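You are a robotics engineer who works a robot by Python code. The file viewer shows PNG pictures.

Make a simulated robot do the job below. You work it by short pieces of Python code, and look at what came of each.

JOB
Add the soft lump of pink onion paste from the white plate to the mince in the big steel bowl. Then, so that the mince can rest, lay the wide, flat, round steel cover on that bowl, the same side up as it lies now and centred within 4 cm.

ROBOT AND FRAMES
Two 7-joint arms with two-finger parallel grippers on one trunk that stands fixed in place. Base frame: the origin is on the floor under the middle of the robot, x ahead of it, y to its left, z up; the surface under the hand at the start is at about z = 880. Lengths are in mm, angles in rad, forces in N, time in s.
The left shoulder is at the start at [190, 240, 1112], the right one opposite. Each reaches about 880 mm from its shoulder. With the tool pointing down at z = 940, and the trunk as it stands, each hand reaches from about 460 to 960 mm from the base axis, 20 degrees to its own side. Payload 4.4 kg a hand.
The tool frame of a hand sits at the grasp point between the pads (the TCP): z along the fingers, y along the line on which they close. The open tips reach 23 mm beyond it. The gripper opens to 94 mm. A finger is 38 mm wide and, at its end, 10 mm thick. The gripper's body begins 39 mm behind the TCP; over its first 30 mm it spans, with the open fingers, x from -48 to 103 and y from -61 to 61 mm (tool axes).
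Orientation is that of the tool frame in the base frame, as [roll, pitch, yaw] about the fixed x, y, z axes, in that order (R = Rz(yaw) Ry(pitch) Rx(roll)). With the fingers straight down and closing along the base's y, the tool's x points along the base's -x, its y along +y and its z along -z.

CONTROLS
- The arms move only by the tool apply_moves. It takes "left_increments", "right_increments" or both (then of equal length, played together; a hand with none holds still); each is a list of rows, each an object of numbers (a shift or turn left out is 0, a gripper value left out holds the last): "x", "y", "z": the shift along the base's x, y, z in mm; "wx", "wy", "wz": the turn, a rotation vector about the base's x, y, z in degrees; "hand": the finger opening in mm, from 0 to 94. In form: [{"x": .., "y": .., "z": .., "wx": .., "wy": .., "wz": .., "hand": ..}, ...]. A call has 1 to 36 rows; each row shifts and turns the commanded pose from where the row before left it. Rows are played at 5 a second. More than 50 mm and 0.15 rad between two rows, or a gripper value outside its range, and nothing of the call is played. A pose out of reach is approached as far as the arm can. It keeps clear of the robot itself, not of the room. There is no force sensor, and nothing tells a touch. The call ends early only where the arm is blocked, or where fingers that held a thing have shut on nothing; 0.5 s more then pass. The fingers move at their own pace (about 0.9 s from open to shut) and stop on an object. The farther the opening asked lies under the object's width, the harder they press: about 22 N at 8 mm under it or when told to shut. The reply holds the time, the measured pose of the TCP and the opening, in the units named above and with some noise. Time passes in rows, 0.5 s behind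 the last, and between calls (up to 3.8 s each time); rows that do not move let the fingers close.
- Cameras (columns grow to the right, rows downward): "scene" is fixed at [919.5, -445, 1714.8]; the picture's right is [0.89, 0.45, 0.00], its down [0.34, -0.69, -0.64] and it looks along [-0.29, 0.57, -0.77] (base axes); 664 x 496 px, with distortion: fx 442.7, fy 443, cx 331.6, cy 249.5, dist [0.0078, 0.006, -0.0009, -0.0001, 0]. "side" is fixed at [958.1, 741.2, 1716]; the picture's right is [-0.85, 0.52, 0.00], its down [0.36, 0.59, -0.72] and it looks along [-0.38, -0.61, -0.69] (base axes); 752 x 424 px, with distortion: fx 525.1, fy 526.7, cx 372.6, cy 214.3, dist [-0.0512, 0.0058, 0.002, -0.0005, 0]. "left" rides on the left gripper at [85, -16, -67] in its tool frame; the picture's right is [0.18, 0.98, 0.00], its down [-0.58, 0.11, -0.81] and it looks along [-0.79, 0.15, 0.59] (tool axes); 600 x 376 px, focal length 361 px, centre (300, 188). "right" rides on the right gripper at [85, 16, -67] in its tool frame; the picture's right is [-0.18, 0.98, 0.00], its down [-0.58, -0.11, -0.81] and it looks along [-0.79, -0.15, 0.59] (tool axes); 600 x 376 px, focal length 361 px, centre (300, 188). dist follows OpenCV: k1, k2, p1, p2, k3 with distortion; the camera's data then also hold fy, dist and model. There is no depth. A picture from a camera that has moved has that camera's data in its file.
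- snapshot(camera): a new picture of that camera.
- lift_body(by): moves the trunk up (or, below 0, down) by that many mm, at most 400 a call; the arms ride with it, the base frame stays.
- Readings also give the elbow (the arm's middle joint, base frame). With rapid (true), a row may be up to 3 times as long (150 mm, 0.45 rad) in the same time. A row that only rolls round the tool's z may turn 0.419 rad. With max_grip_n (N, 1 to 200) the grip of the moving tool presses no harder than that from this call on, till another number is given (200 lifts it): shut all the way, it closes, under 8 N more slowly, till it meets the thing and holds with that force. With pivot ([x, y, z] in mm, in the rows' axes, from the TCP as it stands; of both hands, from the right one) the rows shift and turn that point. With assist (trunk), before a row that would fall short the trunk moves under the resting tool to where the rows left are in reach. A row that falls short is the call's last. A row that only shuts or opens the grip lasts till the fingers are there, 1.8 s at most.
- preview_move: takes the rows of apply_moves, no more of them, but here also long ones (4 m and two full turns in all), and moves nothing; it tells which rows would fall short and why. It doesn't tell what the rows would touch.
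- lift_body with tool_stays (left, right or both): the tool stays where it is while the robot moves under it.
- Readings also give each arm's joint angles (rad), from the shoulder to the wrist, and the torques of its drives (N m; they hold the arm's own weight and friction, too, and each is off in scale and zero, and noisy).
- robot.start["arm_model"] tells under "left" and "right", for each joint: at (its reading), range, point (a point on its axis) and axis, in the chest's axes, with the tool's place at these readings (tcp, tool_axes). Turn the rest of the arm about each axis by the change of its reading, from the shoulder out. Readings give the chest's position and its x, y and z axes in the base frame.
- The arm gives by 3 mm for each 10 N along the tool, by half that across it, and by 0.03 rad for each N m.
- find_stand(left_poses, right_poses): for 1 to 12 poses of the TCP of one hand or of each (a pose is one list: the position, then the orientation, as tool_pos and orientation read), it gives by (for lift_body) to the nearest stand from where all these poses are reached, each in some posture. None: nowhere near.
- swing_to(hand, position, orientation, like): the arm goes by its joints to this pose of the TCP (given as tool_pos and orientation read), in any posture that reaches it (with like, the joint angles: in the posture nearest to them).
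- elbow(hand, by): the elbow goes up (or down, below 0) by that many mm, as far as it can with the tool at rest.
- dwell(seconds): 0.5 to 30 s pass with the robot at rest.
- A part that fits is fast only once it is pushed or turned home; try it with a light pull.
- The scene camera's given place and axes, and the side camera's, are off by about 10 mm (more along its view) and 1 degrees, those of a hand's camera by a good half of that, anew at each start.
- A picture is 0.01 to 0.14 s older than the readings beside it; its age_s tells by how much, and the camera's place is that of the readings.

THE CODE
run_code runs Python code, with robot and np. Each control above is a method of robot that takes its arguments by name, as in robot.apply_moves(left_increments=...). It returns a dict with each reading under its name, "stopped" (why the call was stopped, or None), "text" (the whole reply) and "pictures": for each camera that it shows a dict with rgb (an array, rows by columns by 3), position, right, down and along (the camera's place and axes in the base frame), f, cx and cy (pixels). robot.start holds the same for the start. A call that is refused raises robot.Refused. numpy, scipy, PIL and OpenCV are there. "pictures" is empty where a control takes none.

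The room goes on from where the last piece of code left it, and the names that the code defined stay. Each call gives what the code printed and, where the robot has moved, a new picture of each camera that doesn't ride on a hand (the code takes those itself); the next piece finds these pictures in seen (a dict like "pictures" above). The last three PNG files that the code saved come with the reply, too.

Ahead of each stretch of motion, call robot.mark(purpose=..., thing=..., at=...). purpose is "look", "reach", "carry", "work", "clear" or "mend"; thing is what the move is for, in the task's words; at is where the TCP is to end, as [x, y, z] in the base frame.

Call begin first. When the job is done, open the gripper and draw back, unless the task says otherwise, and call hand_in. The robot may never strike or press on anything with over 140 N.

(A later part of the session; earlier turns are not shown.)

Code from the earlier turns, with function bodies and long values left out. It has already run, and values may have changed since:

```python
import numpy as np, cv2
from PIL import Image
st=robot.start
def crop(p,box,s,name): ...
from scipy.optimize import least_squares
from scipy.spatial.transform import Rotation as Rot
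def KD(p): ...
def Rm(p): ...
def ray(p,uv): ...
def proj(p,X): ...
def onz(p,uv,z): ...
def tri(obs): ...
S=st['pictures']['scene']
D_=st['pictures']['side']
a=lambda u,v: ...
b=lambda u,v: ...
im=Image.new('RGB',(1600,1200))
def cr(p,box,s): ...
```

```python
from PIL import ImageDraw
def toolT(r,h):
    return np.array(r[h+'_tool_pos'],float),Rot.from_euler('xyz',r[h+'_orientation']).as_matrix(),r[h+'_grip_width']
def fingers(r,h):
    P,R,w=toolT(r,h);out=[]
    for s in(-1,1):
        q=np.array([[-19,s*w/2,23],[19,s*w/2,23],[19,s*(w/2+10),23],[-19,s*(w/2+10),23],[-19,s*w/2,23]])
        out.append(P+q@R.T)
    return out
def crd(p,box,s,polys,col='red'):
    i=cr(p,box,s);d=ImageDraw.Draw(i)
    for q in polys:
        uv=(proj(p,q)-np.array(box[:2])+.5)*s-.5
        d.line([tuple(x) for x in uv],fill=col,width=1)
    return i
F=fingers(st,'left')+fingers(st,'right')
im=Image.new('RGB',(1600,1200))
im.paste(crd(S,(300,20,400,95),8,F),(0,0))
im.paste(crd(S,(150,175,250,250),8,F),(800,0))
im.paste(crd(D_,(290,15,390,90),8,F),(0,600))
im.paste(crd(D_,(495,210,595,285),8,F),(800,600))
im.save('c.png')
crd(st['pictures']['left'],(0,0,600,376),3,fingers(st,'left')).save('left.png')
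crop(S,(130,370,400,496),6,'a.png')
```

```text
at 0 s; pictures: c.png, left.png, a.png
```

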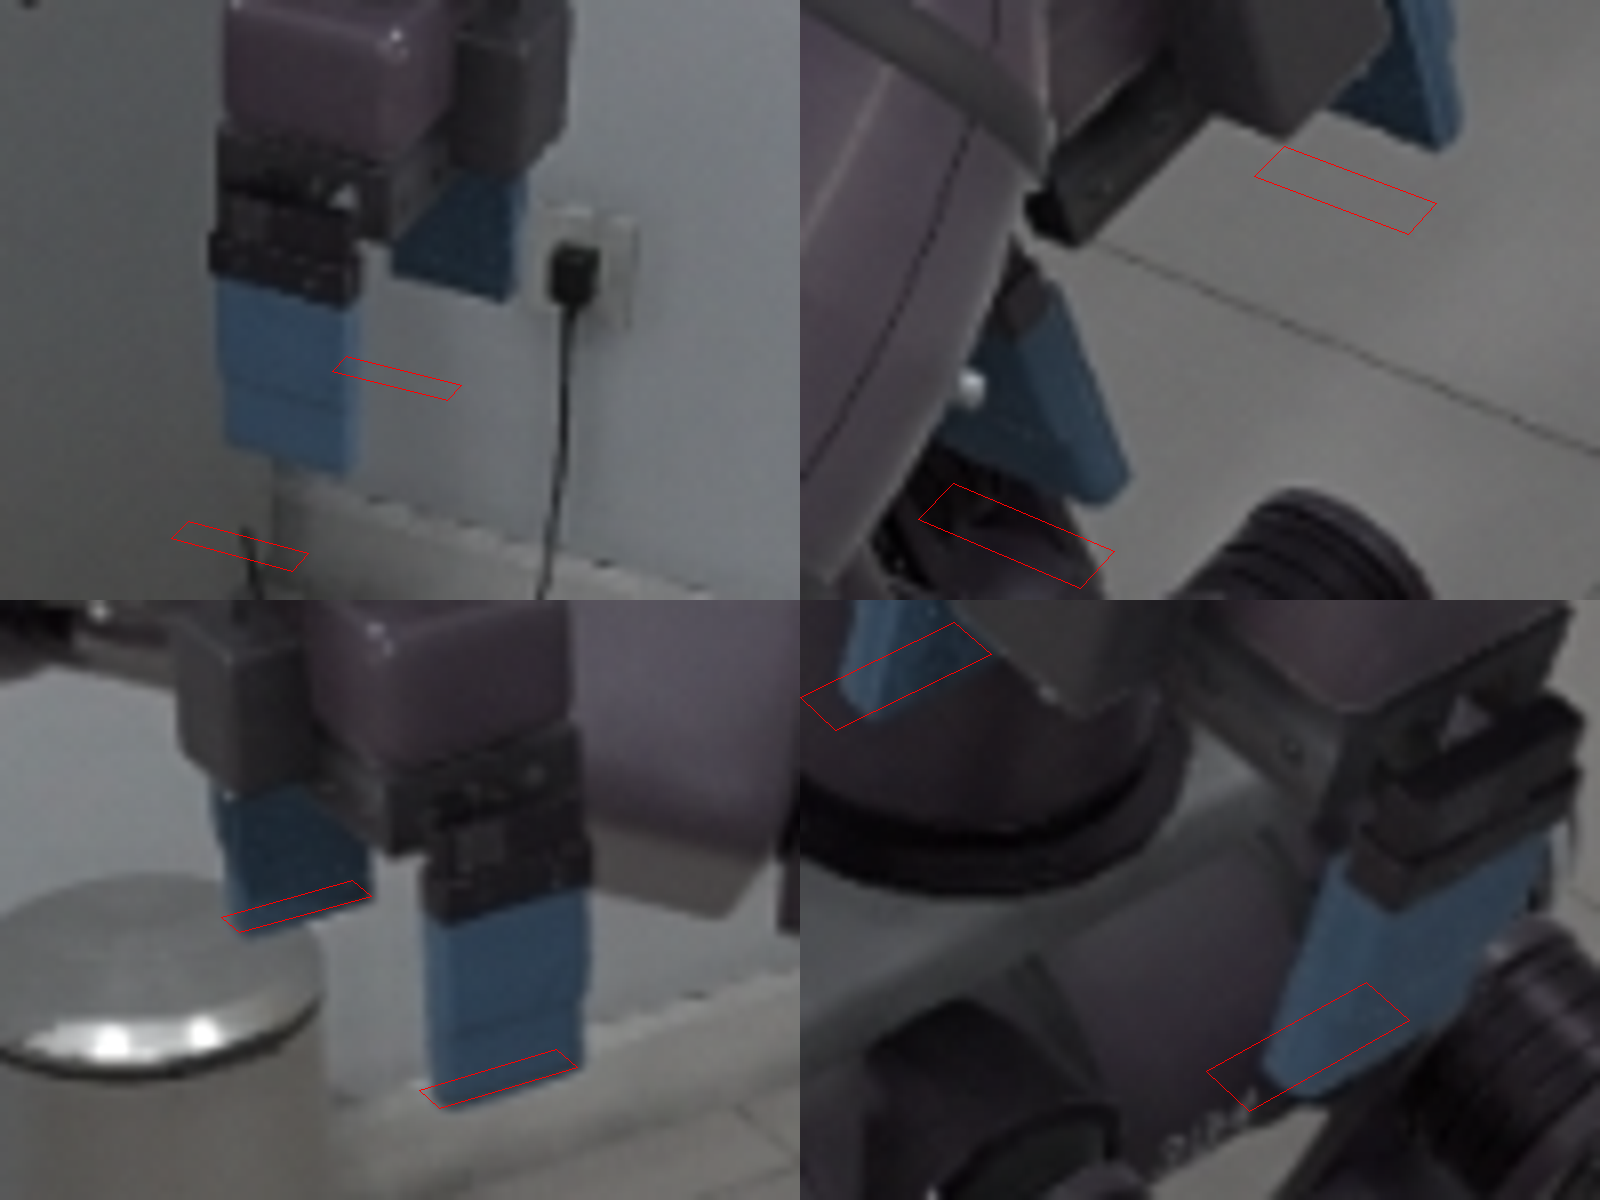

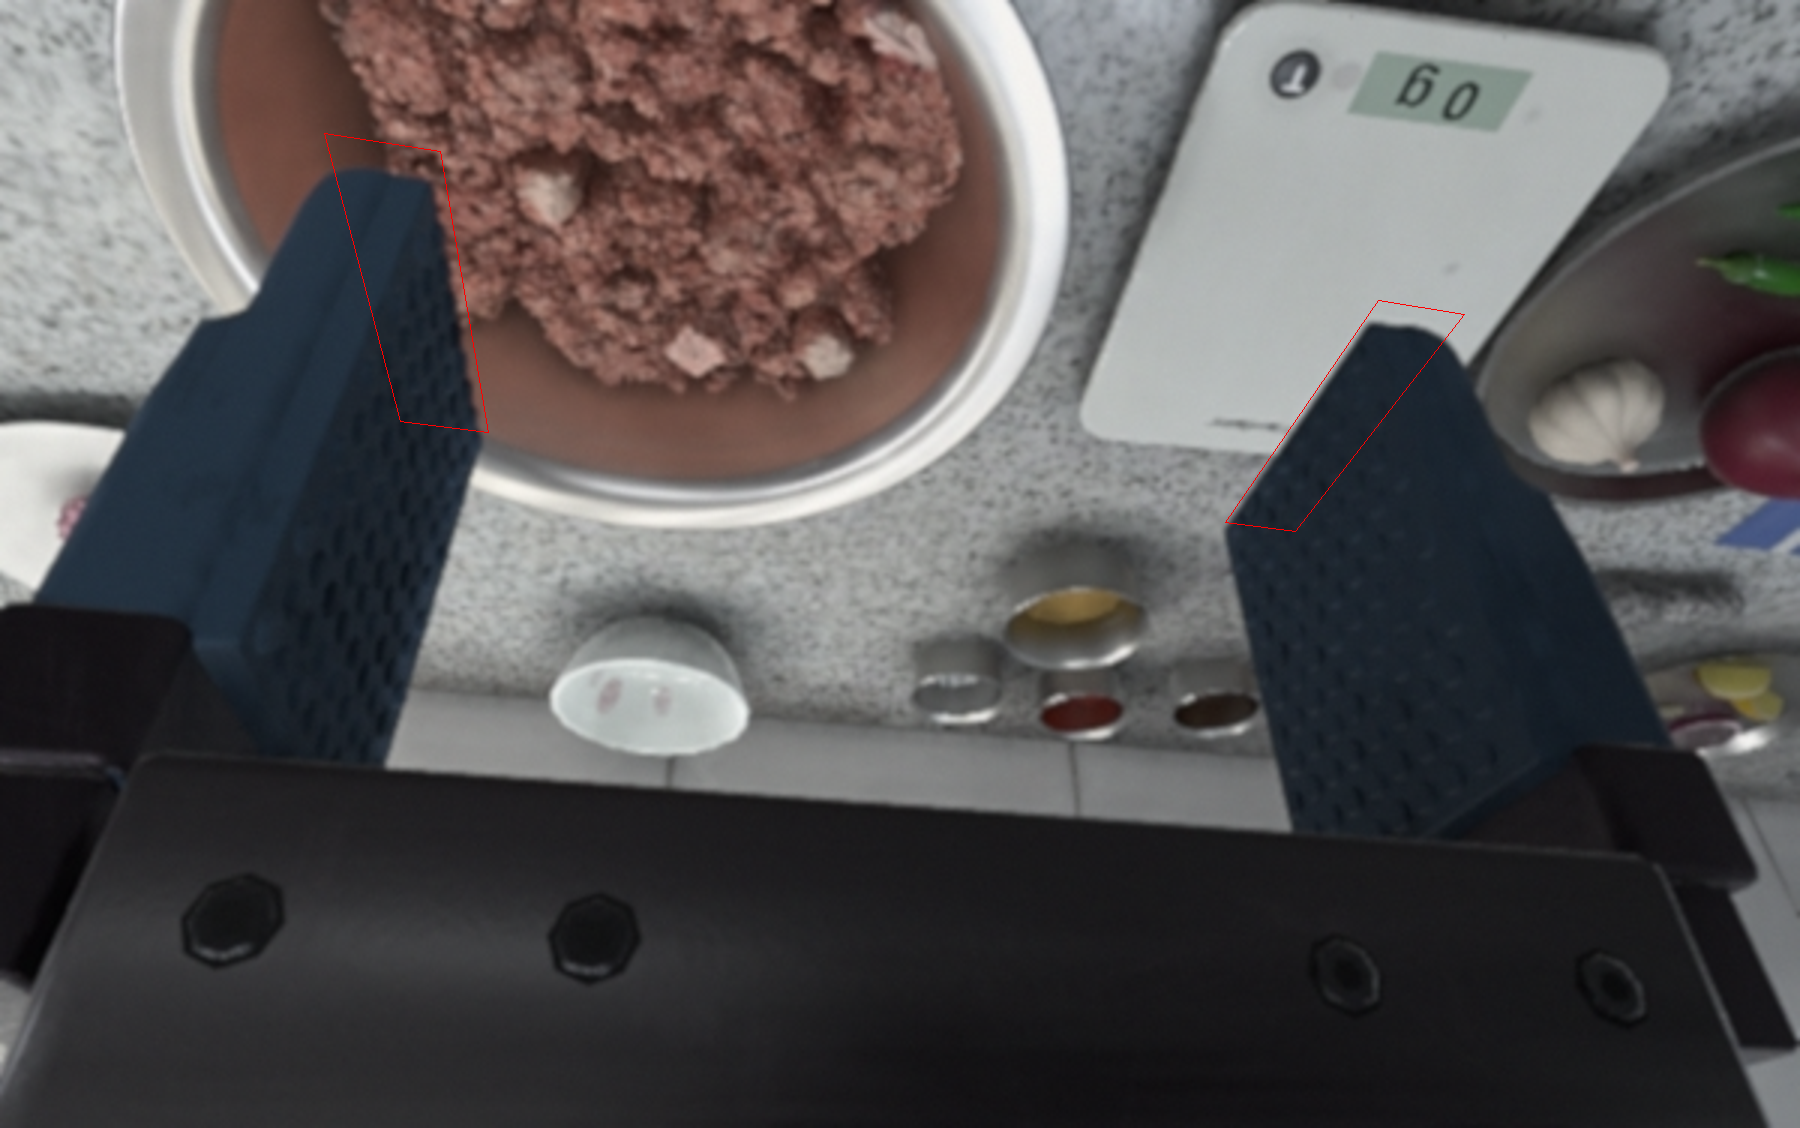

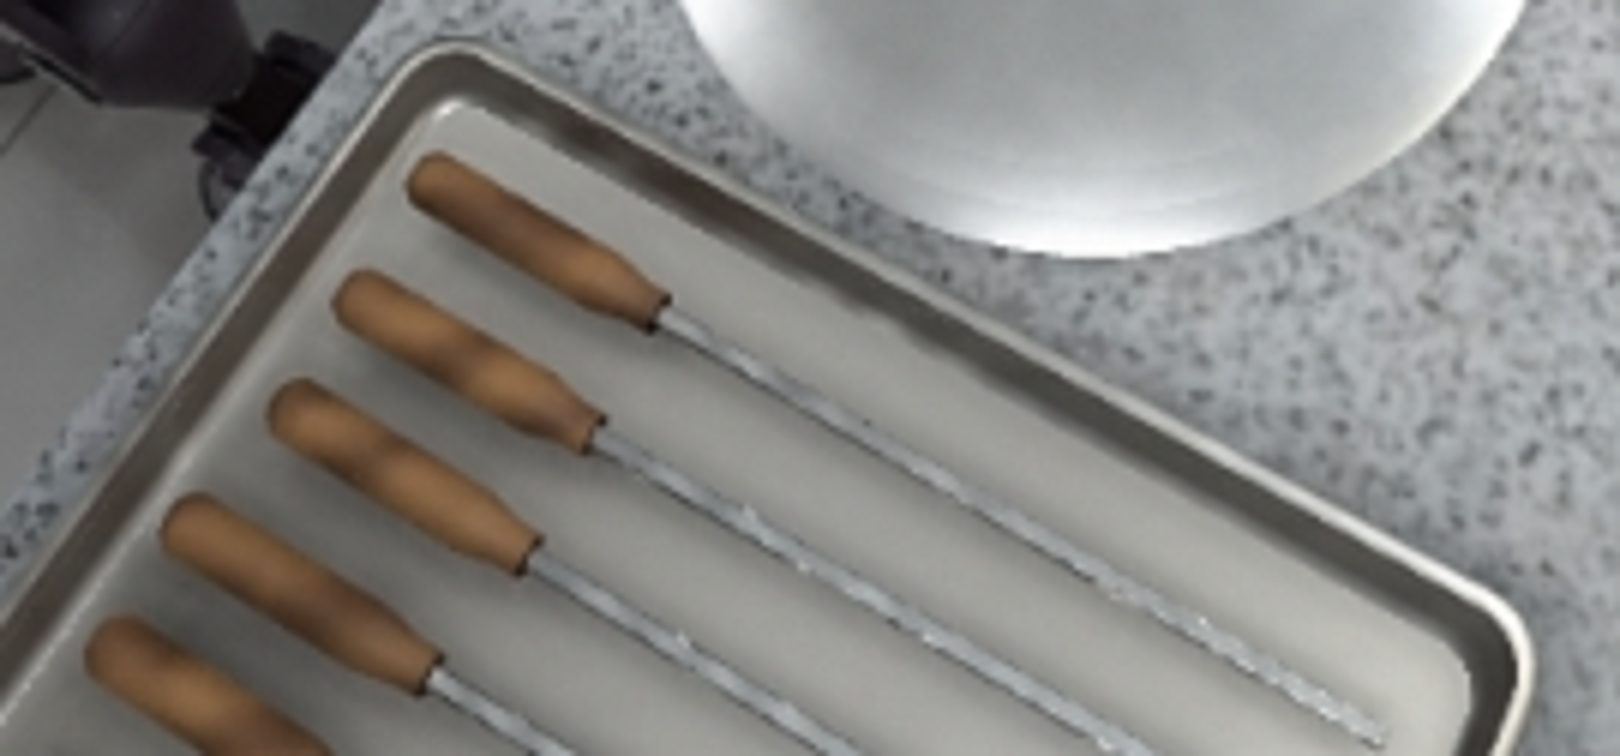

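```python
def C(x0,y0,s): return lambda u,v:(x0+(u+.5)/s-.5,y0+(v+.5)/s-.5)
a=C(220,120,4);b=C(120,160,4);a2=C(380,60,6);b2=C(60,70,6);a3=C(130,370,6);h2=C(0,0,2);h3=C(0,0,3)
views={'S':(S,'scene'),'D':(D_,'side'),'L0':(st['pictures']['left'],'left'),'R0':(st['pictures']['right'],'right')}
def fc(r,h,sx,sy,outer):  # sx tool-x sign
    P,R,w=toolT(r,h); return P+R@np.array([sx*17.8,sy*(w/2+(9.3 if outer else 0)),22.3])
c1=C(300,20,8);c2=C(150,175,8);c3=C(290,15,8);c4=C(495,210,8)
known=[('S',c1(226,444),fc(st,'left',1,-1,1),.7),('S',c1(345,477),fc(st,'left',-1,-1,1),.7),('S',c1(392,272),fc(st,'left',1,1,0),.7),('S',c1(503,302),fc(st,'left',-1,1,0),.7),
('S',c2(638,154),fc(st,'right',-1,1,0),.8),('S',c2(296,508),fc(st,'right',-1,-1,1),.8),
('D',c3(247,339),fc(st,'right',-1,-1,0),.7),('D',c3(372,302),fc(st,'right',1,-1,0),.7),('D',c3(450,512),fc(st,'right',-1,1,1),.7),('D',c3(585,471),fc(st,'right',1,1,1),.7),
('D',c4(73,120),fc(st,'left',-1,-1,0),.8),('D',c4(497,503),fc(st,'left',-1,1,1),.8),
('L0',h3(428,182),fc(st,'left',1,-1,0),2.5),('L0',h3(481,440),fc(st,'left',-1,-1,0),2.5),('L0',h3(1368,324),fc(st,'left',1,1,0),2.5),('L0',h3(1226,533),fc(st,'left',-1,1,0),2.5),
('R0',h2(313,199),fc(st,'right',1,-1,0),2.5),('R0',h2(401,338),fc(st,'right',-1,-1,0),2.5),('R0',h2(913,101),fc(st,'right',1,1,0),2.5),('R0',h2(881,272),fc(st,'right',-1,1,0),2.5)]
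pts={'knob':[('S',a(377,832)),('D',b2(1380,872)),('R0',h2(717,86))],
'fat1':[('S',a(804,281)),('D',b(1033,920)),('L0',h3(694,352))],
'fat2':[('S',a(677,305)),('D',b(1097,742)),('L0',h3(551,197))],
'fat3':[('S',a(824,226)),('D',b(1125,1015)),('L0',h3(828,356))],
'sk1':[('S',a3(660,314)),('D',b2(1238,568)),('R0',h2(360,87))],
'sk2':[('S',a3(596,434)),('D',b2(1197,524)),('R0',h2(307,101))],
'sk3':[('S',a3(531,556)),('D',b2(1158,483)),('R0',h2(260,114))],
'sk4':[('S',a3(431,675)),('D',b2(1138,437)),('R0',h2(203,116))],
'sk5':[('D',b2(1101,402)),('R0',h2(158,128))],
'sk6':[('D',b2(1064,362)),('R0',h2(112,141))],
'tong1':[('D',b2(570,316)),('R0',h2(96,342))],
'brush':[('D',b2(752,350)),('R0',h2(110,275))],
'lcd':[('S',a2(141,407)),('L0',h3(1440,91))],
'logo':[('S',a2(490,498)),('L0',h3(1253,425))],
'garlic':[('S',a2(525,236)),('L0',h3(1629,468))],
'red':[('S',a2(1108,652)),('L0',h3(1081,716))],
'brown':[('S',a2(1096,524)),('L0',h3(1216,713))],
'yel':[('S',a2(824,610)),('L0',h3(1076,629))],
'white':[('S',a2(1004,1062)),('L0',h3(650,706))],
}
circ={'bowl':dict(x0=[660,400,985,150],obs={'S':[a(*q) for q in[(449,230),(475,150),(560,91),(680,69),(800,92),(895,165),(934,250),(900,328),(800,388),(690,403),(570,373),(485,308)]],
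 'D':[b(*q) for q in[(795,770),(822,650),(900,553),(1000,483),(1140,456),(1300,487),(1440,580),(1515,700),(1533,800),(1500,930),(1420,1035),(900,1005),(820,885)]],
 'L0':[h3(*q) for q in[(115,50),(135,175),(200,305),(520,505),(690,529),(850,497),(980,415),(1055,295),(1069,200),(1045,80)]]}),
'cover':dict(x0=[684,-56,882,150],obs={'S':[a(*q) for q in[(76,900),(110,775),(220,660),(385,614),(540,660),(650,770),(684,885),(645,1020),(520,1135),(370,1171),(220,1130),(110,1020)]],
 'D':[b(*q) for q in[(406,305),(450,205),(560,120),(720,80),(860,110),(945,190),(963,260),(920,370),(790,452),(650,480),(520,452),(435,385)]],
 'R0':[h2(*q) for q in[(458,40),(480,125),(560,207),(690,244),(800,220),(880,170),(965,60)]]}),
'plate':dict(x0=[970,103,895,100],obs={'S':[a(*q) for q in[(822,805),(860,705),(980,662),(1100,697),(1195,790),(1221,875),(1180,965),(1065,1008),(940,977),(850,890)]],
 'D':[b(*q) for q in[(51,735),(95,630),(200,540),(330,507),(440,545),(491,645),(450,755),(340,846),(215,879),(100,838)]],
 'R0':[h2(*q) for q in[(803,350),(830,302),(870,276),(830,390),(890,401)]],
 'L0':[h3(*q) for q in[(30,421),(110,429),(15,575)]]})}
cams=['scene','side','left','right']
def adj(p,c):
    R=Rm(p); U,_,Vt=np.linalg.svd(R);R=U@Vt
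    q=dict(p); q['position']=p['position']+R.T@c[:3]
    R2=Rot.from_rotvec(np.radians(c[3:6])).as_matrix()@R
    q['right'],q['down'],q['along']=R2; return q
def circ_res(p,uv,c):
    X=onz(p,uv,c[2]);v=X[:,:2]-c[:2];n=v/np.linalg.norm(v,axis=1)[:,None]
    Y=np.c_[c[:2]+n*c[3],np.full(len(n),c[2])];T=Y+np.c_[-n[:,1],n[:,0],np.zeros(len(n))]
    y=proj(p,Y);t=proj(p,T)-y;t/=np.linalg.norm(t,axis=1)[:,None]
    e=np.array(uv)-y
    return e[:,0]*t[:,1]-e[:,1]*t[:,0]
def BA(verbose=True):
    pn=list(pts);cn=list(circ)
    x0=np.r_[np.zeros(24),np.concatenate([tri([(views[v][0],uv) for v,uv in pts[k]])[0] for k in pn]),np.concatenate([circ[k]['x0'] for k in cn])]
    def unpack(x):
        cal={c:x[6*i:6*i+6] for i,c in enumerate(cams)}
        P={k:x[24+3*i:27+3*i] for i,k in enumerate(pn)};o=24+3*len(pn)
        Cc={k:x[o+4*i:o+4*i+4] for i,k in enumerate(cn)}
        return cal,P,Cc
    def res(x,show=False):
        cal,P,Cc=unpack(x);V={v:adj(p,cal[c]) for v,(p,c) in views.items()};r=[]
        for c in cams: r.append(cal[c]/(np.array([8,8,14,.8,.8,.8])*(1 if c in('scene','side') else .55)))
        for v,uv,X,s in known:
            r.append((proj(V[v],X)[0]-uv)/s)
            if show: print('known',v,r[-1]*s)
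        for k in pn:
            e=np.concatenate([(proj(V[v],P[k])[0]-uv) for v,uv in pts[k]]);r.append(e/.7)
            if show: print(k,P[k],e)
        for k in cn:
            e=np.concatenate([circ_res(V[v],uv,Cc[k]) for v,uv in circ[k]['obs'].items()]);r.append(e/.9)
            if show: print(k,Cc[k],e.std())
        return np.concatenate(r)
    s=least_squares(res,x0,loss='soft_l1',f_scale=2)
    if verbose: res(s.x,True)
    cov=np.linalg.inv(s.jac.T@s.jac);sd=unpack(np.sqrt(np.diag(cov)))
    print('sd',sd[1]['knob'],sd[2])
    return unpack(s.x)
cal,PP,CC=BA();print(cal)
```

```text
known S [ 0.19 -0.03]
known S [-0.3  -0.18]
known S [-0.1  0.4]
known S [-0.18  0.19]
known S [-0.56 -0.44]
known S [ 0.53 -0.32]
known D [ 0.34 -0.15]
known D [ 0.17 -0.09]
known D [ 0.19 -0.29]
known D [-0.55 -0.29]
known D [0.56 0.66]
known D [ 0.38 -0.03]
known L0 [1.08 0.83]
known L0 [-0.48  0.9 ]
known L0 [-1.14 -0.1 ]
known L0 [-0.93 -1.49]
known R0 [ 0.38 -0.05]
known R0 [ 0.2  -1.82]
known R0 [-1.65  0.93]
known R0 [-0.16  0.63]
knob [682.8  -72.87 913.74] [-0.27  0.55  0.44 -0.04  0.27  0.23]
fat1 [740.6  385.2  928.38] [ 0.72  0.11  0.21 -0.22 -0.01 -0.14]
fat2 [675.07 331.65 927.76] [ 0.01 -0.71  0.09  0.9  -0.58 -0.06]
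fat3 [732.29 439.39 929.48] [ 0.01 -0.51  0.31  0.55 -0.68 -0.03]
sk1 [ 651.59 -288.86  898.37] [ 0.4  -0.17 -0.46 -0.24 -0.18 -0.28]
sk2 [ 654.33 -325.59  898.66] [ 0.13 -0.06 -0.33 -0.2  -0.01 -0.18]
sk3 [ 657.38 -360.25  898.62] [ 0.31 -0.15 -0.09  0.13 -0.3  -0.04]
sk4 [ 651.72 -396.89  898.78] [ 0.63 -0.09 -0.02 -0.03 -0.41 -0.1 ]
sk5 [ 655.24 -431.91  897.46] [ 0.11  0.11 -0.04  0.07]
sk6 [ 658.2  -468.24  898.11] [ 0.31  0.37 -0.12  0.21]
tong1 [ 840.65 -634.11  898.57] [ 0.07  0.14 -0.05  0.08]
brush [ 774.62 -569.07  890.91] [ 0.22  0.36 -0.12  0.22]
lcd [593.69 642.38 900.56] [-0.02  0.02  0.    0.01]
logo [768.5  653.15 899.32] [ 0.01 -0.01 -0.   -0.01]
garlic [728.84 812.3  937.1 ] [-0.1   0.2   0.05  0.09]
red [1047.42  655.22  911.69] [ 0.07 -0.12 -0.06 -0.1 ]
brown [1027.32  745.15  911.77] [ 0.05 -0.11 -0.05 -0.08]
yel [928.52 612.48 921.31] [-0.14  0.21  0.09  0.16]
white [1048.23  367.11  931.2 ] [-0.17  0.19  0.11  0.19]
bowl [665.85 363.42 964.9  149.31] 1.1274523208313403
cover [683.23 -72.92 882.4  155.2 ] 0.698162654983594
plate [967.11  88.08 899.52  98.99] 0.488595672764227
sd [1.38 1.22 1.67] {'bowl': array([1.15, 0.9 , 1.22, 0.48]), 'cover': array([1.44, 1.27, 1.47, 0.56]), 'plate': array([1.6 , 1.38, 1.73, 0.46])}
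{'scene': array([-2.17,  0.94, 13.93,  0.98,  0.54,  0.46]), 'side': array([ 1.76, -1.26,  7.55, -0.08,  0.45, -0.77]), 'left': array([ 0.63, -1.4 , -0.28,  0.08, -0.06, -0.33]), 'right': array([-2.52,  3.44, -6.02, -0.03,  0.17, -0.05])}
at 0 s; pictures: none, as the robot has not moved
```

```python
Sa=adj(S,cal['scene']);Da=adj(D_,cal['side']);Ra=adj(st['pictures']['right'],cal['right']);La=adj(st['pictures']['left'],cal['left'])
def pink(p,c,rad):
    rgb=p['rgb'].astype(int);m=((rgb[...,0]-rgb[...,1])>16)
    u,v=proj(p,c)[0];yy,xx=np.mgrid[:m.shape[0],:m.shape[1]]
    m&=(np.hypot(xx-u,yy-v)<rad)
    m=cv2.morphologyEx(m.astype(np.uint8),cv2.MORPH_CLOSE,np.ones((3,3),np.uint8))
    return m
def ortho(p,c,z,half,s):
    g=np.arange(-half,half,1/s);X,Y=np.meshgrid(-g,-g,indexing='ij')
    P=np.c_[X.ravel()+c[0],Y.ravel()+c[1],np.full(X.size,z)]
    uv=proj(p,P).astype(np.float32).reshape(*X.shape,2)
    im=cv2.remap(p['rgb'],uv[...,0],uv[...,1],cv2.INTER_CUBIC)
    for k in range(-half//20*20,half+1,20):
        t=int((k+half)*s);col=(255,255,0) if k==0 else (0,160,255)
        cv2.line(im,(t,0),(t,im.shape[0]),col,1);cv2.line(im,(0,t),(im.shape[0],t),col,1)
    return im
rows=[np.hstack([ortho(p,(967,88),z,70,4) for z in(895,905,915)]) for p in(Sa,Da)]
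Image.fromarray(np.vstack(rows)).save('a.png')
for p in(Sa,Da):
    m=pink(p,[967,88,900],45);cn=max(cv2.findContours(m,cv2.RETR_EXTERNAL,cv2.CHAIN_APPROX_NONE)[0],key=len)[:,0]
    X=onz(p,cn,900)[:,:2]
    print([(an,round(np.ptp(X@[np.cos(np.radians(an)),np.sin(np.radians(an))]))) for an in range(0,180,15)],(X.max(0)+X.min(0))/2)
def ring(c,r,z): t=np.linspace(0,2*np.pi,60);return np.c_[c[0]+r*np.cos(t),c[1]+r*np.sin(t),np.full(60,z)]
im=Image.new('RGB',(1680,560))
for i,p in enumerate((Sa,Da,Ra)):
    u,v=proj(p,[683,-73,908])[0].astype(int)
    im.paste(crd(p,(u-20,v-20,u+20,v+20),14,[ring((683,-73),16,912),ring((683,-73),7,893)]),(560*i,0))
im.save('b.png')
dn=[-np.pi,0,np.pi]
print(robot.find_stand(left_poses=[[967,88,910]+dn,[967,88,1030]+dn,[666,363,1000]+dn,[683,-73,918]+dn])['text'])
```

```text
[(0, 95), (15, 96), (30, 94), (45, 89), (60, 86), (75, 86), (90, 84), (105, 86), (120, 91), (135, 94), (150, 94), (165, 90)] [968.06  88.51]
[(0, 93), (15, 94), (30, 93), (45, 88), (60, 87), (75, 87), (90, 85), (105, 89), (120, 94), (135, 97), (150, 96), (165, 91)] [967.55  86.4 ]
by: None
at 0 s; pictures: scene, side, a.png, b.png
```

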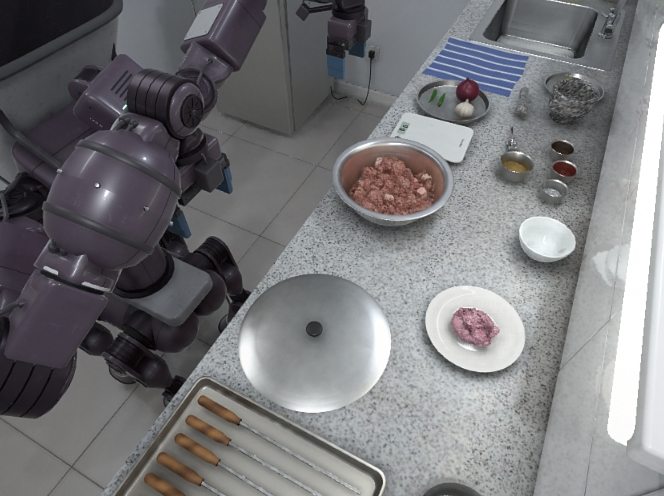

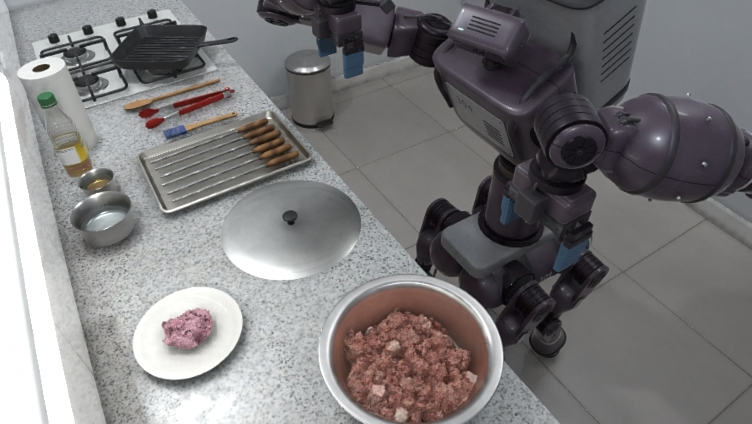

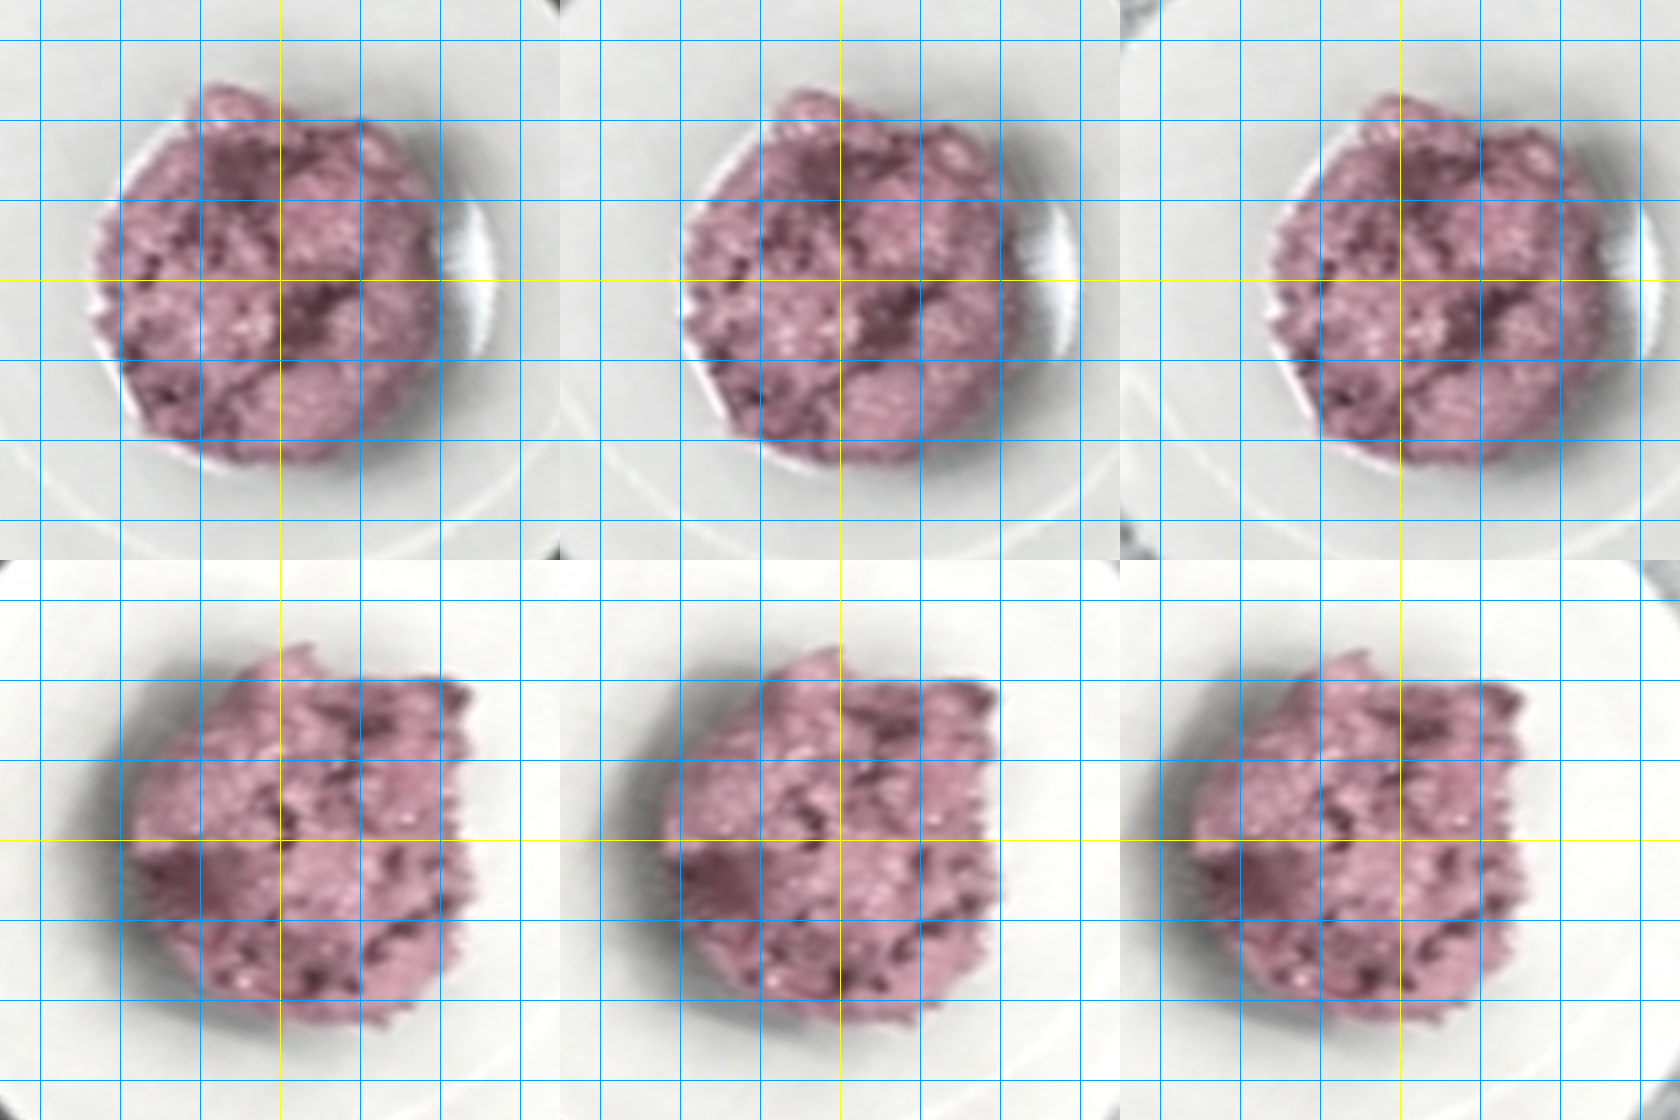

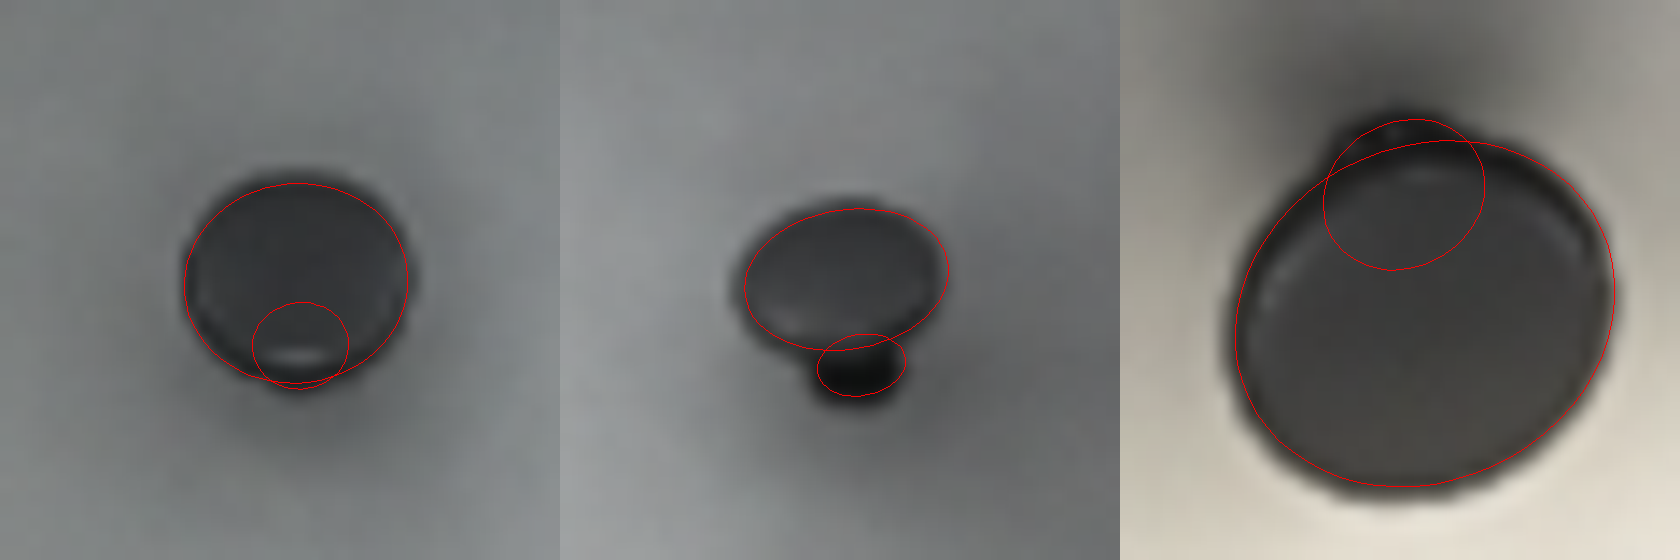

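```python
Rdn=np.diag([-1.,1,-1])
def Rt(tilt,yaw=0): return Rot.from_euler('z',yaw,degrees=True).as_matrix()@Rot.from_euler('y',-tilt,degrees=True).as_matrix()@Rdn
def eul(R): return list(Rot.from_matrix(R).as_euler('xyz'))
print(Rt(30)[:,2])
for t in(0,10,15,20,25,30,35,40,45):
    print(t,robot.find_stand(left_poses=[[967,88,915]+eul(Rt(t,-10))])['text'],robot.find_stand(left_poses=[[967,88,915]+eul(Rt(t,-10)),[960,88,990]+eul(Rt(t,-10))])['text'])
def row(P0,R0,P1,R1,hand=None):
    d=np.array(P1,float)-P0;w=Rot.from_matrix(R1@R0.T).as_rotvec(degrees=True)
    r=dict(zip(('x','y','z','wx','wy','wz'),map(float,np.r_[d,w])))
    if hand is not None:r['hand']=float(hand)
    return r
P0,R0,_=toolT(st,'left')
for t in(15,25,30,35,40):
    print(t,robot.preview_move(left_increments=[row(P0,R0,[900,100,1020],Rt(t,-10)),row(np.array([900,100,1020]),Rt(t,-10),[967,88,915],Rt(t,-10))])['text'])
```

```text
[ 0.5   0.   -0.87]
0 by: None by: None
10 by: None by: None
15 by: None by: None
20 by: -100.0 by: -100.0
25 by: -100.0 by: -100.0
30 by: -100.0 by: -100.0
35 by: -100.0 by: -100.0
40 by: -100.0 by: -100.0
45 by: -100.0 by: -100.0
15 left hand would fall short: row 2 (row 2: joint 7 at its end (1 is at the shoulder); short by 37.0 mm and 0.0 rad; the last pose is in reach with the trunk moved by -50.0 mm; with assist the robot looks for a place from which the rows are in reach)
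25 every row is in reach
30 every row is in reach
35 every row is in reach
40 every row is in reach
at 0 s; pictures: scene, side
```

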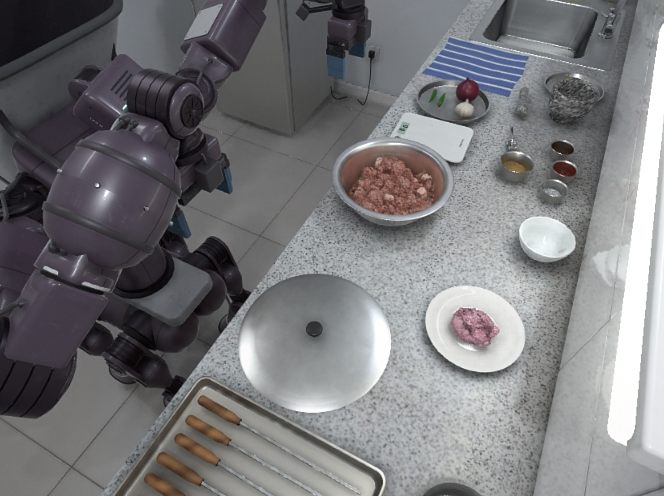

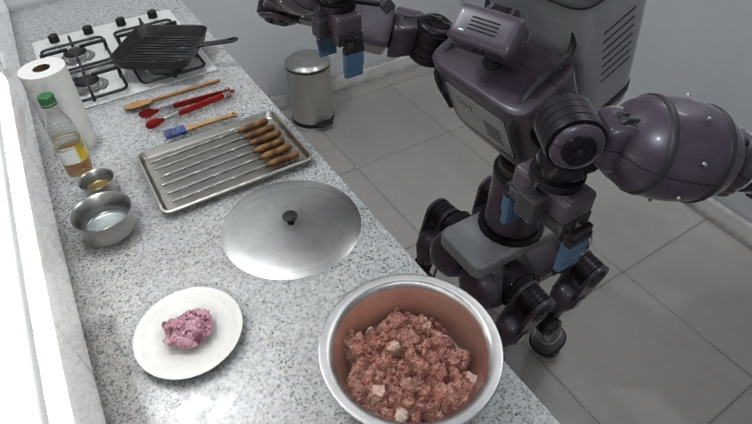

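```python
from scipy.interpolate import PchipInterpolator
def plan(P0,R0,wps,step=38,astep=6.0,hand=None,h0=None,nmin=2):
    Ps=np.array([P0]+[w[0] for w in wps],float)
    Ws=np.array([np.zeros(3)]+[Rot.from_matrix(w[1]@R0.T).as_rotvec(degrees=True) for w in wps])
    d=np.maximum(np.linalg.norm(np.diff(Ps,axis=0),axis=1)/step,np.linalg.norm(np.diff(Ws,axis=0),axis=1)/astep)
    s=np.r_[0,np.cumsum(d)];f=PchipInterpolator(s,np.c_[Ps,Ws])
    ss=np.linspace(0,s[-1],600);Q=f(ss)
    L=np.r_[0,np.cumsum(np.maximum(np.linalg.norm(np.diff(Q[:,:3],axis=0),axis=1)/step,np.linalg.norm(np.diff(Q[:,3:],axis=0),axis=1)/astep))]
    n=nmin
    while True:
        k=np.arange(n);v=np.minimum(1,np.minimum((k+.7)/3,(n-k-.3)/3.5))
        if v.sum()>=L[-1]:break
        n+=1
    q=f(np.interp(np.cumsum(v)/v.sum()*L[-1],L,ss));rows=[];Pp,Rp=np.array(P0,float),R0
    for i,x in enumerate(q):
        R=Rot.from_rotvec(x[3:],degrees=True).as_matrix()@R0
        rows.append(row(Pp,Rp,x[:3],R));Pp,Rp=x[:3],R
    return rows
for t in(22,25,27):
  Rg=Rt(t,0)
  for ex in(0,8,16):
    G=np.array([965.+ex,88,917]);pre=G-65*Rg[:,2]
    rows=plan(P0,R0,[([800,170,1105],Rt(t*.7,0)),(pre,Rg)])+plan(pre,Rg,[(G,Rg)],step=20)
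    print(t,ex,len(rows),robot.preview_move(left_increments=rows)['text'])
Rg=Rt(25,0);G=np.array([965.,88,917]);pre=G-65*Rg[:,2]
W=[(P0,R0),([800,170,1105],Rt(17)),(pre,Rg),(G,Rg),([940,100,1010],Rg),([666,363,1050],Rt(0)),([666,363,975],Rt(0)),([666,363,1050],Rt(0)),([683,-73,1000],Rt(0)),([683,-73,917],Rt(0)),([683,-73,1040],Rt(0)),([666,363,1040],Rt(0)),([666,363,1000],Rt(0))]
print(robot.preview_move(left_increments=[row(np.array(W[i][0],float),W[i][1],*W[i+1]) for i in range(len(W)-1)]))
```

```text
22 0 27 left hand would fall short: row 27 (row 27: the arm is stretched; short by 4.0 mm and 0.0 rad; the last pose is in reach with the trunk moved by -100.0 mm; with assist the robot looks for a place from which the rows are in reach)
22 8 27 left hand would fall short: row 24, 25, 26 (row 24: the arm is stretched; short by 3.0 mm and 0.0 rad; the last pose is in reach with the trunk moved by -100.0 mm; with assist the robot looks for a place from which the rows are in reach)
22 16 27 left hand would fall short: row 23, 24, 25, 26 (row 23: the arm is stretched; short by 7.0 mm and 0.0 rad; the last pose is in reach with the trunk moved by -100.0 mm; with assist the robot looks for a place from which the rows are in reach)
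25 0 27 every row is in reach
25 8 27 left hand would fall short: row 26 (row 26: the arm is stretched; short by 4.0 mm and 0.0 rad; the last pose is in reach with the trunk moved by -100.0 mm; with assist the robot looks for a place from which the rows are in reach)
25 16 27 left hand would fall short: row 25, 26 (row 25: the arm is stretched; short by 12.0 mm and 0.0 rad; the last pose is in reach with the trunk moved by -100.0 mm; with assist the robot looks for a place from which the rows are in reach)
27 0 26 every row is in reach
27 8 27 every row is in reach
27 16 27 left hand would fall short: row 26 (row 26: the arm is stretched; short by 5.0 mm and 0.0 rad; the last pose is in reach with the trunk moved by -100.0 mm; with assist the robot looks for a place from which the rows are in reach)
{'stopped': None, 'text': 'every row is in reach', 'every row is in reach': '', 'pictures': {}}
at 0 s; pictures: scene, side
```

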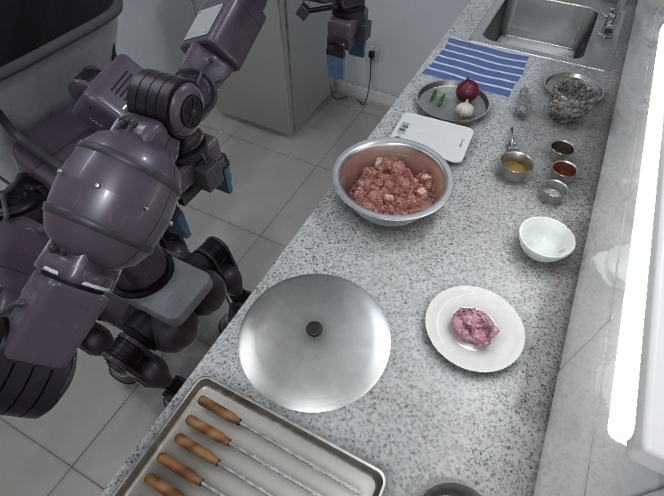

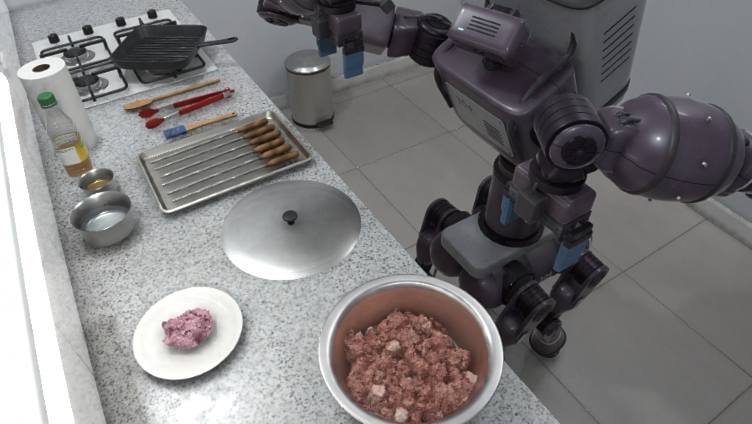

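```python
Rg=Rt(27,0);G=np.array([965.,88,918]);pre=G-65*Rg[:,2]
rows=plan(P0,R0,[([810,160,1105],Rt(19)),(pre,Rg)],step=42)
robot.mark(purpose='reach',thing='soft lump of pink onion paste',at=G.tolist())
r=robot.apply_moves(left_increments=rows);print(r['text'])
cmdP,cmdR=pre.copy(),Rg.copy()
s1=robot.snapshot(camera='left');L1=s1['pictures']['left'];L1a=adj(L1,cal['left'])
crd(L1a,(0,0,600,376),3,[ring(CC['plate'],CC['plate'][3],CC['plate'][2])]).save('left.png')
print(s1['text'])
```

```text
time_s: 4.3
left_tool_pos: [934.6, 88.9, 975.9]
left_orientation: [-3.14, 0.469, -3.139]
left_grip_width: 94.0
left_joint angles: [1.909, 0.592, -1.159, 0.841, -1.977, 1.251, -2.447]
left_joint torques: [30.7, 9.17, 8.85, 1.77, -0.33, -0.26, 0.18]
left_elbow: [568.8, 271.7, 1107.8]
right_tool_pos: [517.6, -109.4, 1234.2]
right_orientation: [-3.141, 0.0, -3.14]
right_grip_width: 94.0
right_joint angles: [2.121, 1.065, -0.78, 2.019, -1.035, 2.009, -1.524]
right_joint torques: [16.53, 4.0, 6.59, -2.41, -0.02, 0.0, 0.01]
right_elbow: [504.4, -418.5, 1235.5]
left joints allow a turn about the tool's z of: [0.524, -5.76]
trunk travel left (down, up): [-124.0, 264.0]
chest position: [146.4, 0.0, 1116.8]
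chest axes: [[0.8957, -0.0001, -0.4446], [0.0, 1.0, -0.0001], [0.4446, 0.0, 0.8957]]
taken
at 4 s; pictures: scene, side, left.png
```

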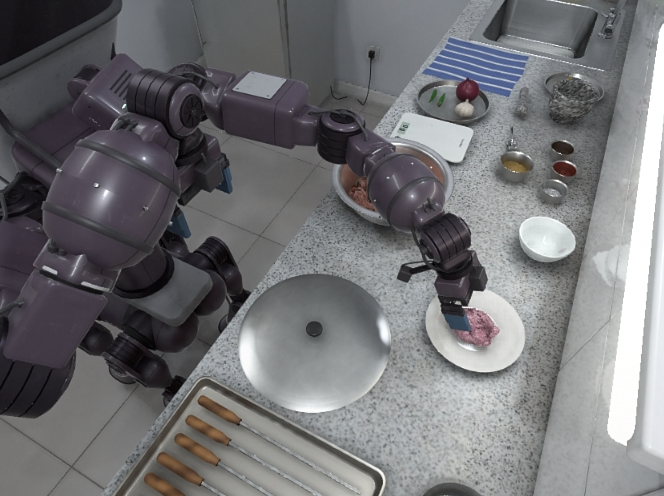

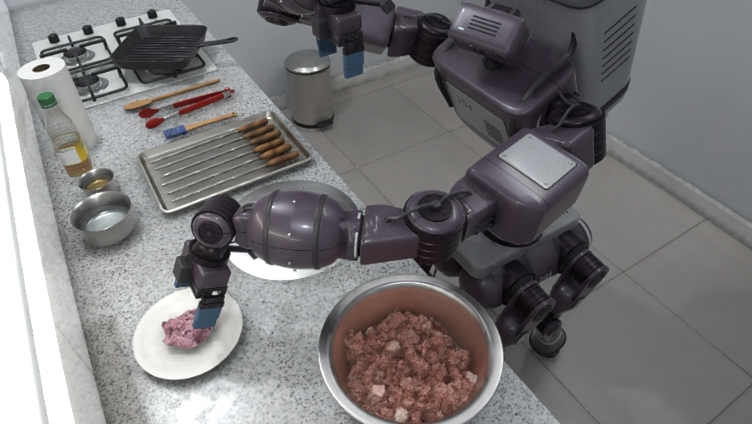

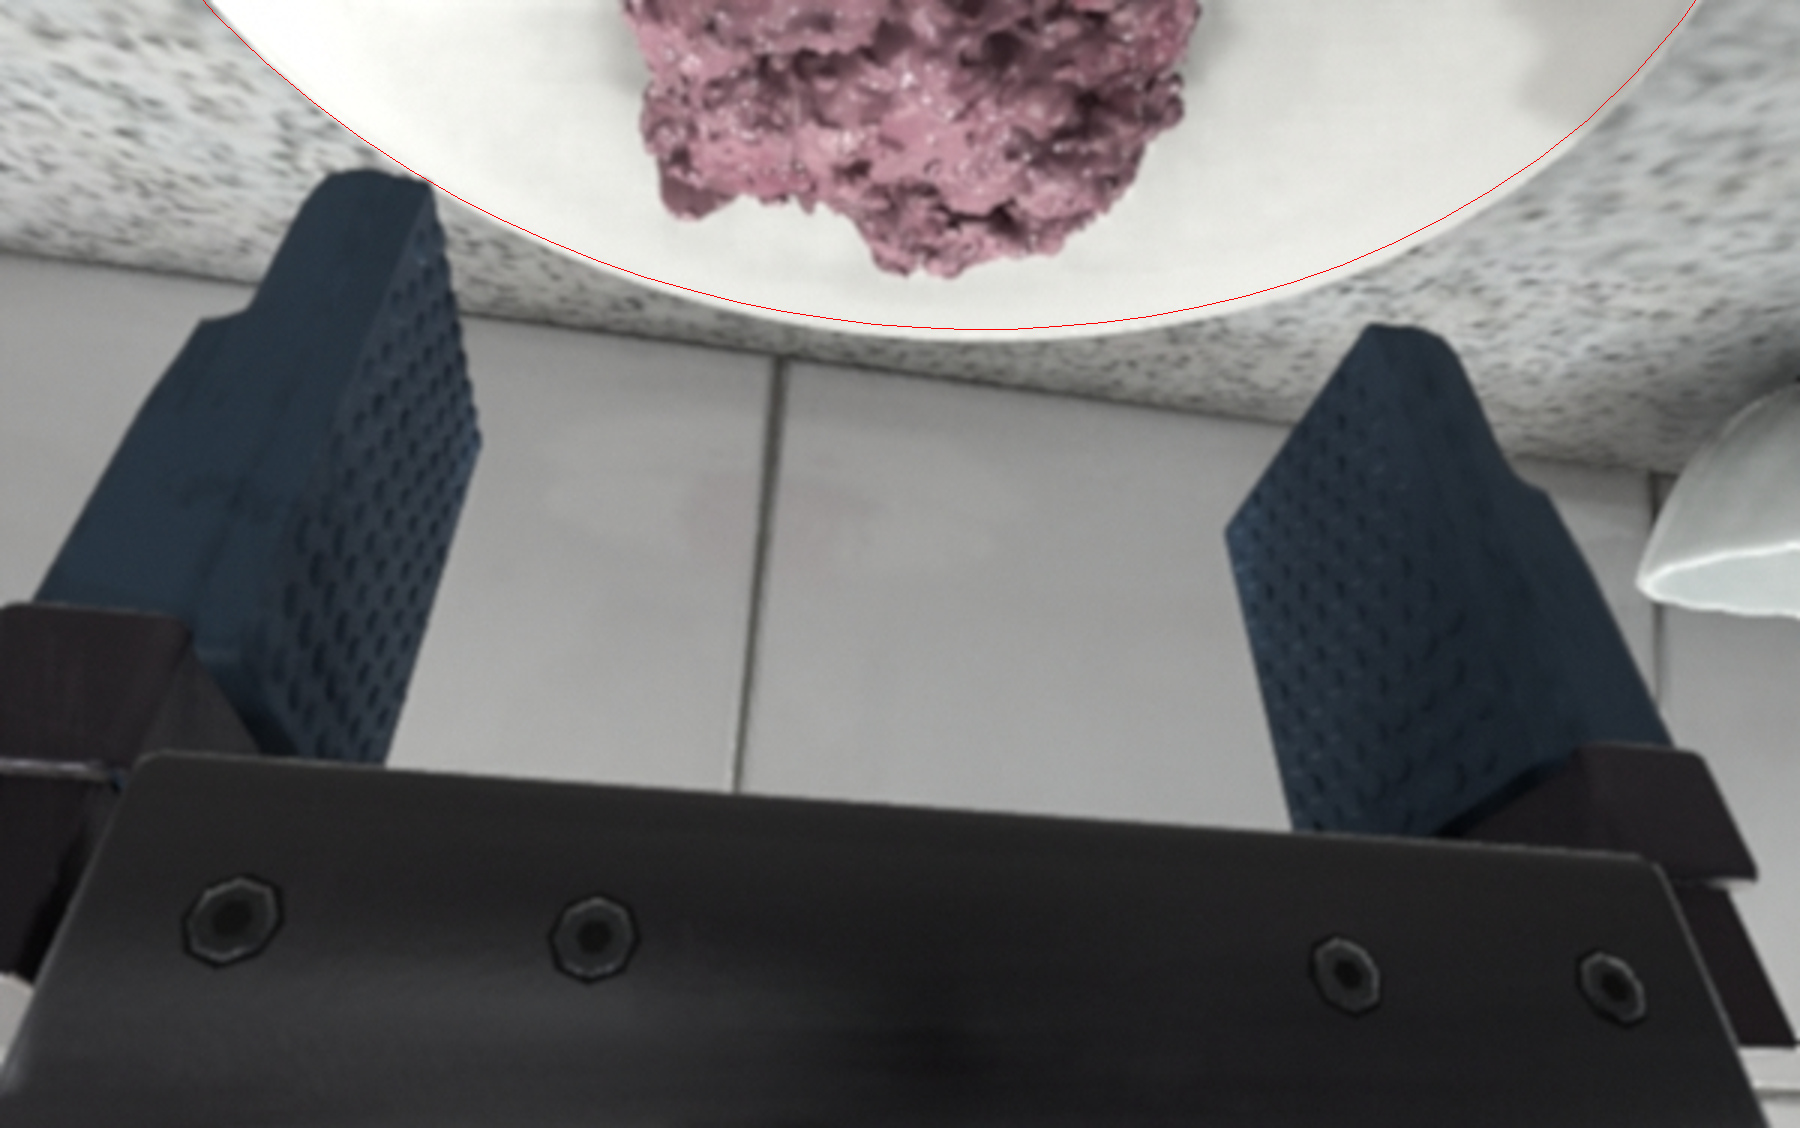

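```python
r1=r
views['L1']=(L1,'left')
circ['plate']['obs']['L1']=[h3(*q) for q in[(206,0),(300,98),(500,226),(700,303),(850,333),(980,341),(1150,327),(1300,289),(1450,225),(1600,122),(1705,5)]]
cal,PP,CC=BA(False);print(cal,PP['knob'],CC)
L1a=adj(L1,cal['left']);Sa=adj(S,cal['scene']);Da=adj(D_,cal['side'])
for z in(895,902,910):print(z,onz(L1a,[h3(623,8),h3(641,125),h3(662,200),h3(1201,8),h3(1185,100)],z))
F=fingers(r1,'left')
im=Image.new('RGB',(1760,880))
im.paste(crd(adj(seen['scene'],cal['scene']),(395,255,505,365),8,F),(0,0))
im.paste(crd(adj(seen['side'],cal['side']),(145,250,255,360),8,F),(880,0));im.save('a.png')
rows_=[np.hstack([ortho(p,(967,88),z,70,4) for p in(Sa,Da,L1a)]) for z in(900,916)]
Image.fromarray(np.vstack(rows_)).save('b.png')
```

```text
sd [1.09 1.02 1.52] {'bowl': array([0.94, 0.84, 1.02, 0.41]), 'cover': array([1.01, 1.  , 1.18, 0.51]), 'plate': array([1.11, 0.68, 0.66, 0.44])}
{'scene': array([-2.28, -1.19, 13.06,  1.11,  0.48,  0.61]), 'side': array([ 3.06, -2.83,  6.18,  0.03,  0.55, -0.82]), 'left': array([ 0.32, -1.41, -0.95,  0.13, -0.22, -0.16]), 'right': array([-2.75,  3.11, -6.18,  0.15,  0.08, -0.07])} [683.98 -72.51 913.96] {'bowl': array([666.44, 363.78, 965.1 , 149.49]), 'cover': array([684.67, -72.57, 882.82, 155.28]), 'plate': array([968.61,  88.97, 900.91,  99.01])}
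895 [[ 974.09   48.38  895.  ]
 [1004.42   48.98  895.  ]
 [1030.2    51.33  895.  ]
 [ 951.94  126.21  895.  ]
 [ 971.58  132.77  895.  ]]
902 [[ 964.05   50.03  902.  ]
 [ 992.29   50.59  902.  ]
 [1016.29   52.78  902.  ]
 [ 943.43  122.49  902.  ]
 [ 961.71  128.6   902.  ]]
910 [[ 952.58   51.92  910.  ]
 [ 978.43   52.43  910.  ]
 [1000.39   54.43  910.  ]
 [ 933.71  118.24  910.  ]
 [ 950.44  123.83  910.  ]]
at 4 s; pictures: a.png, b.png
```

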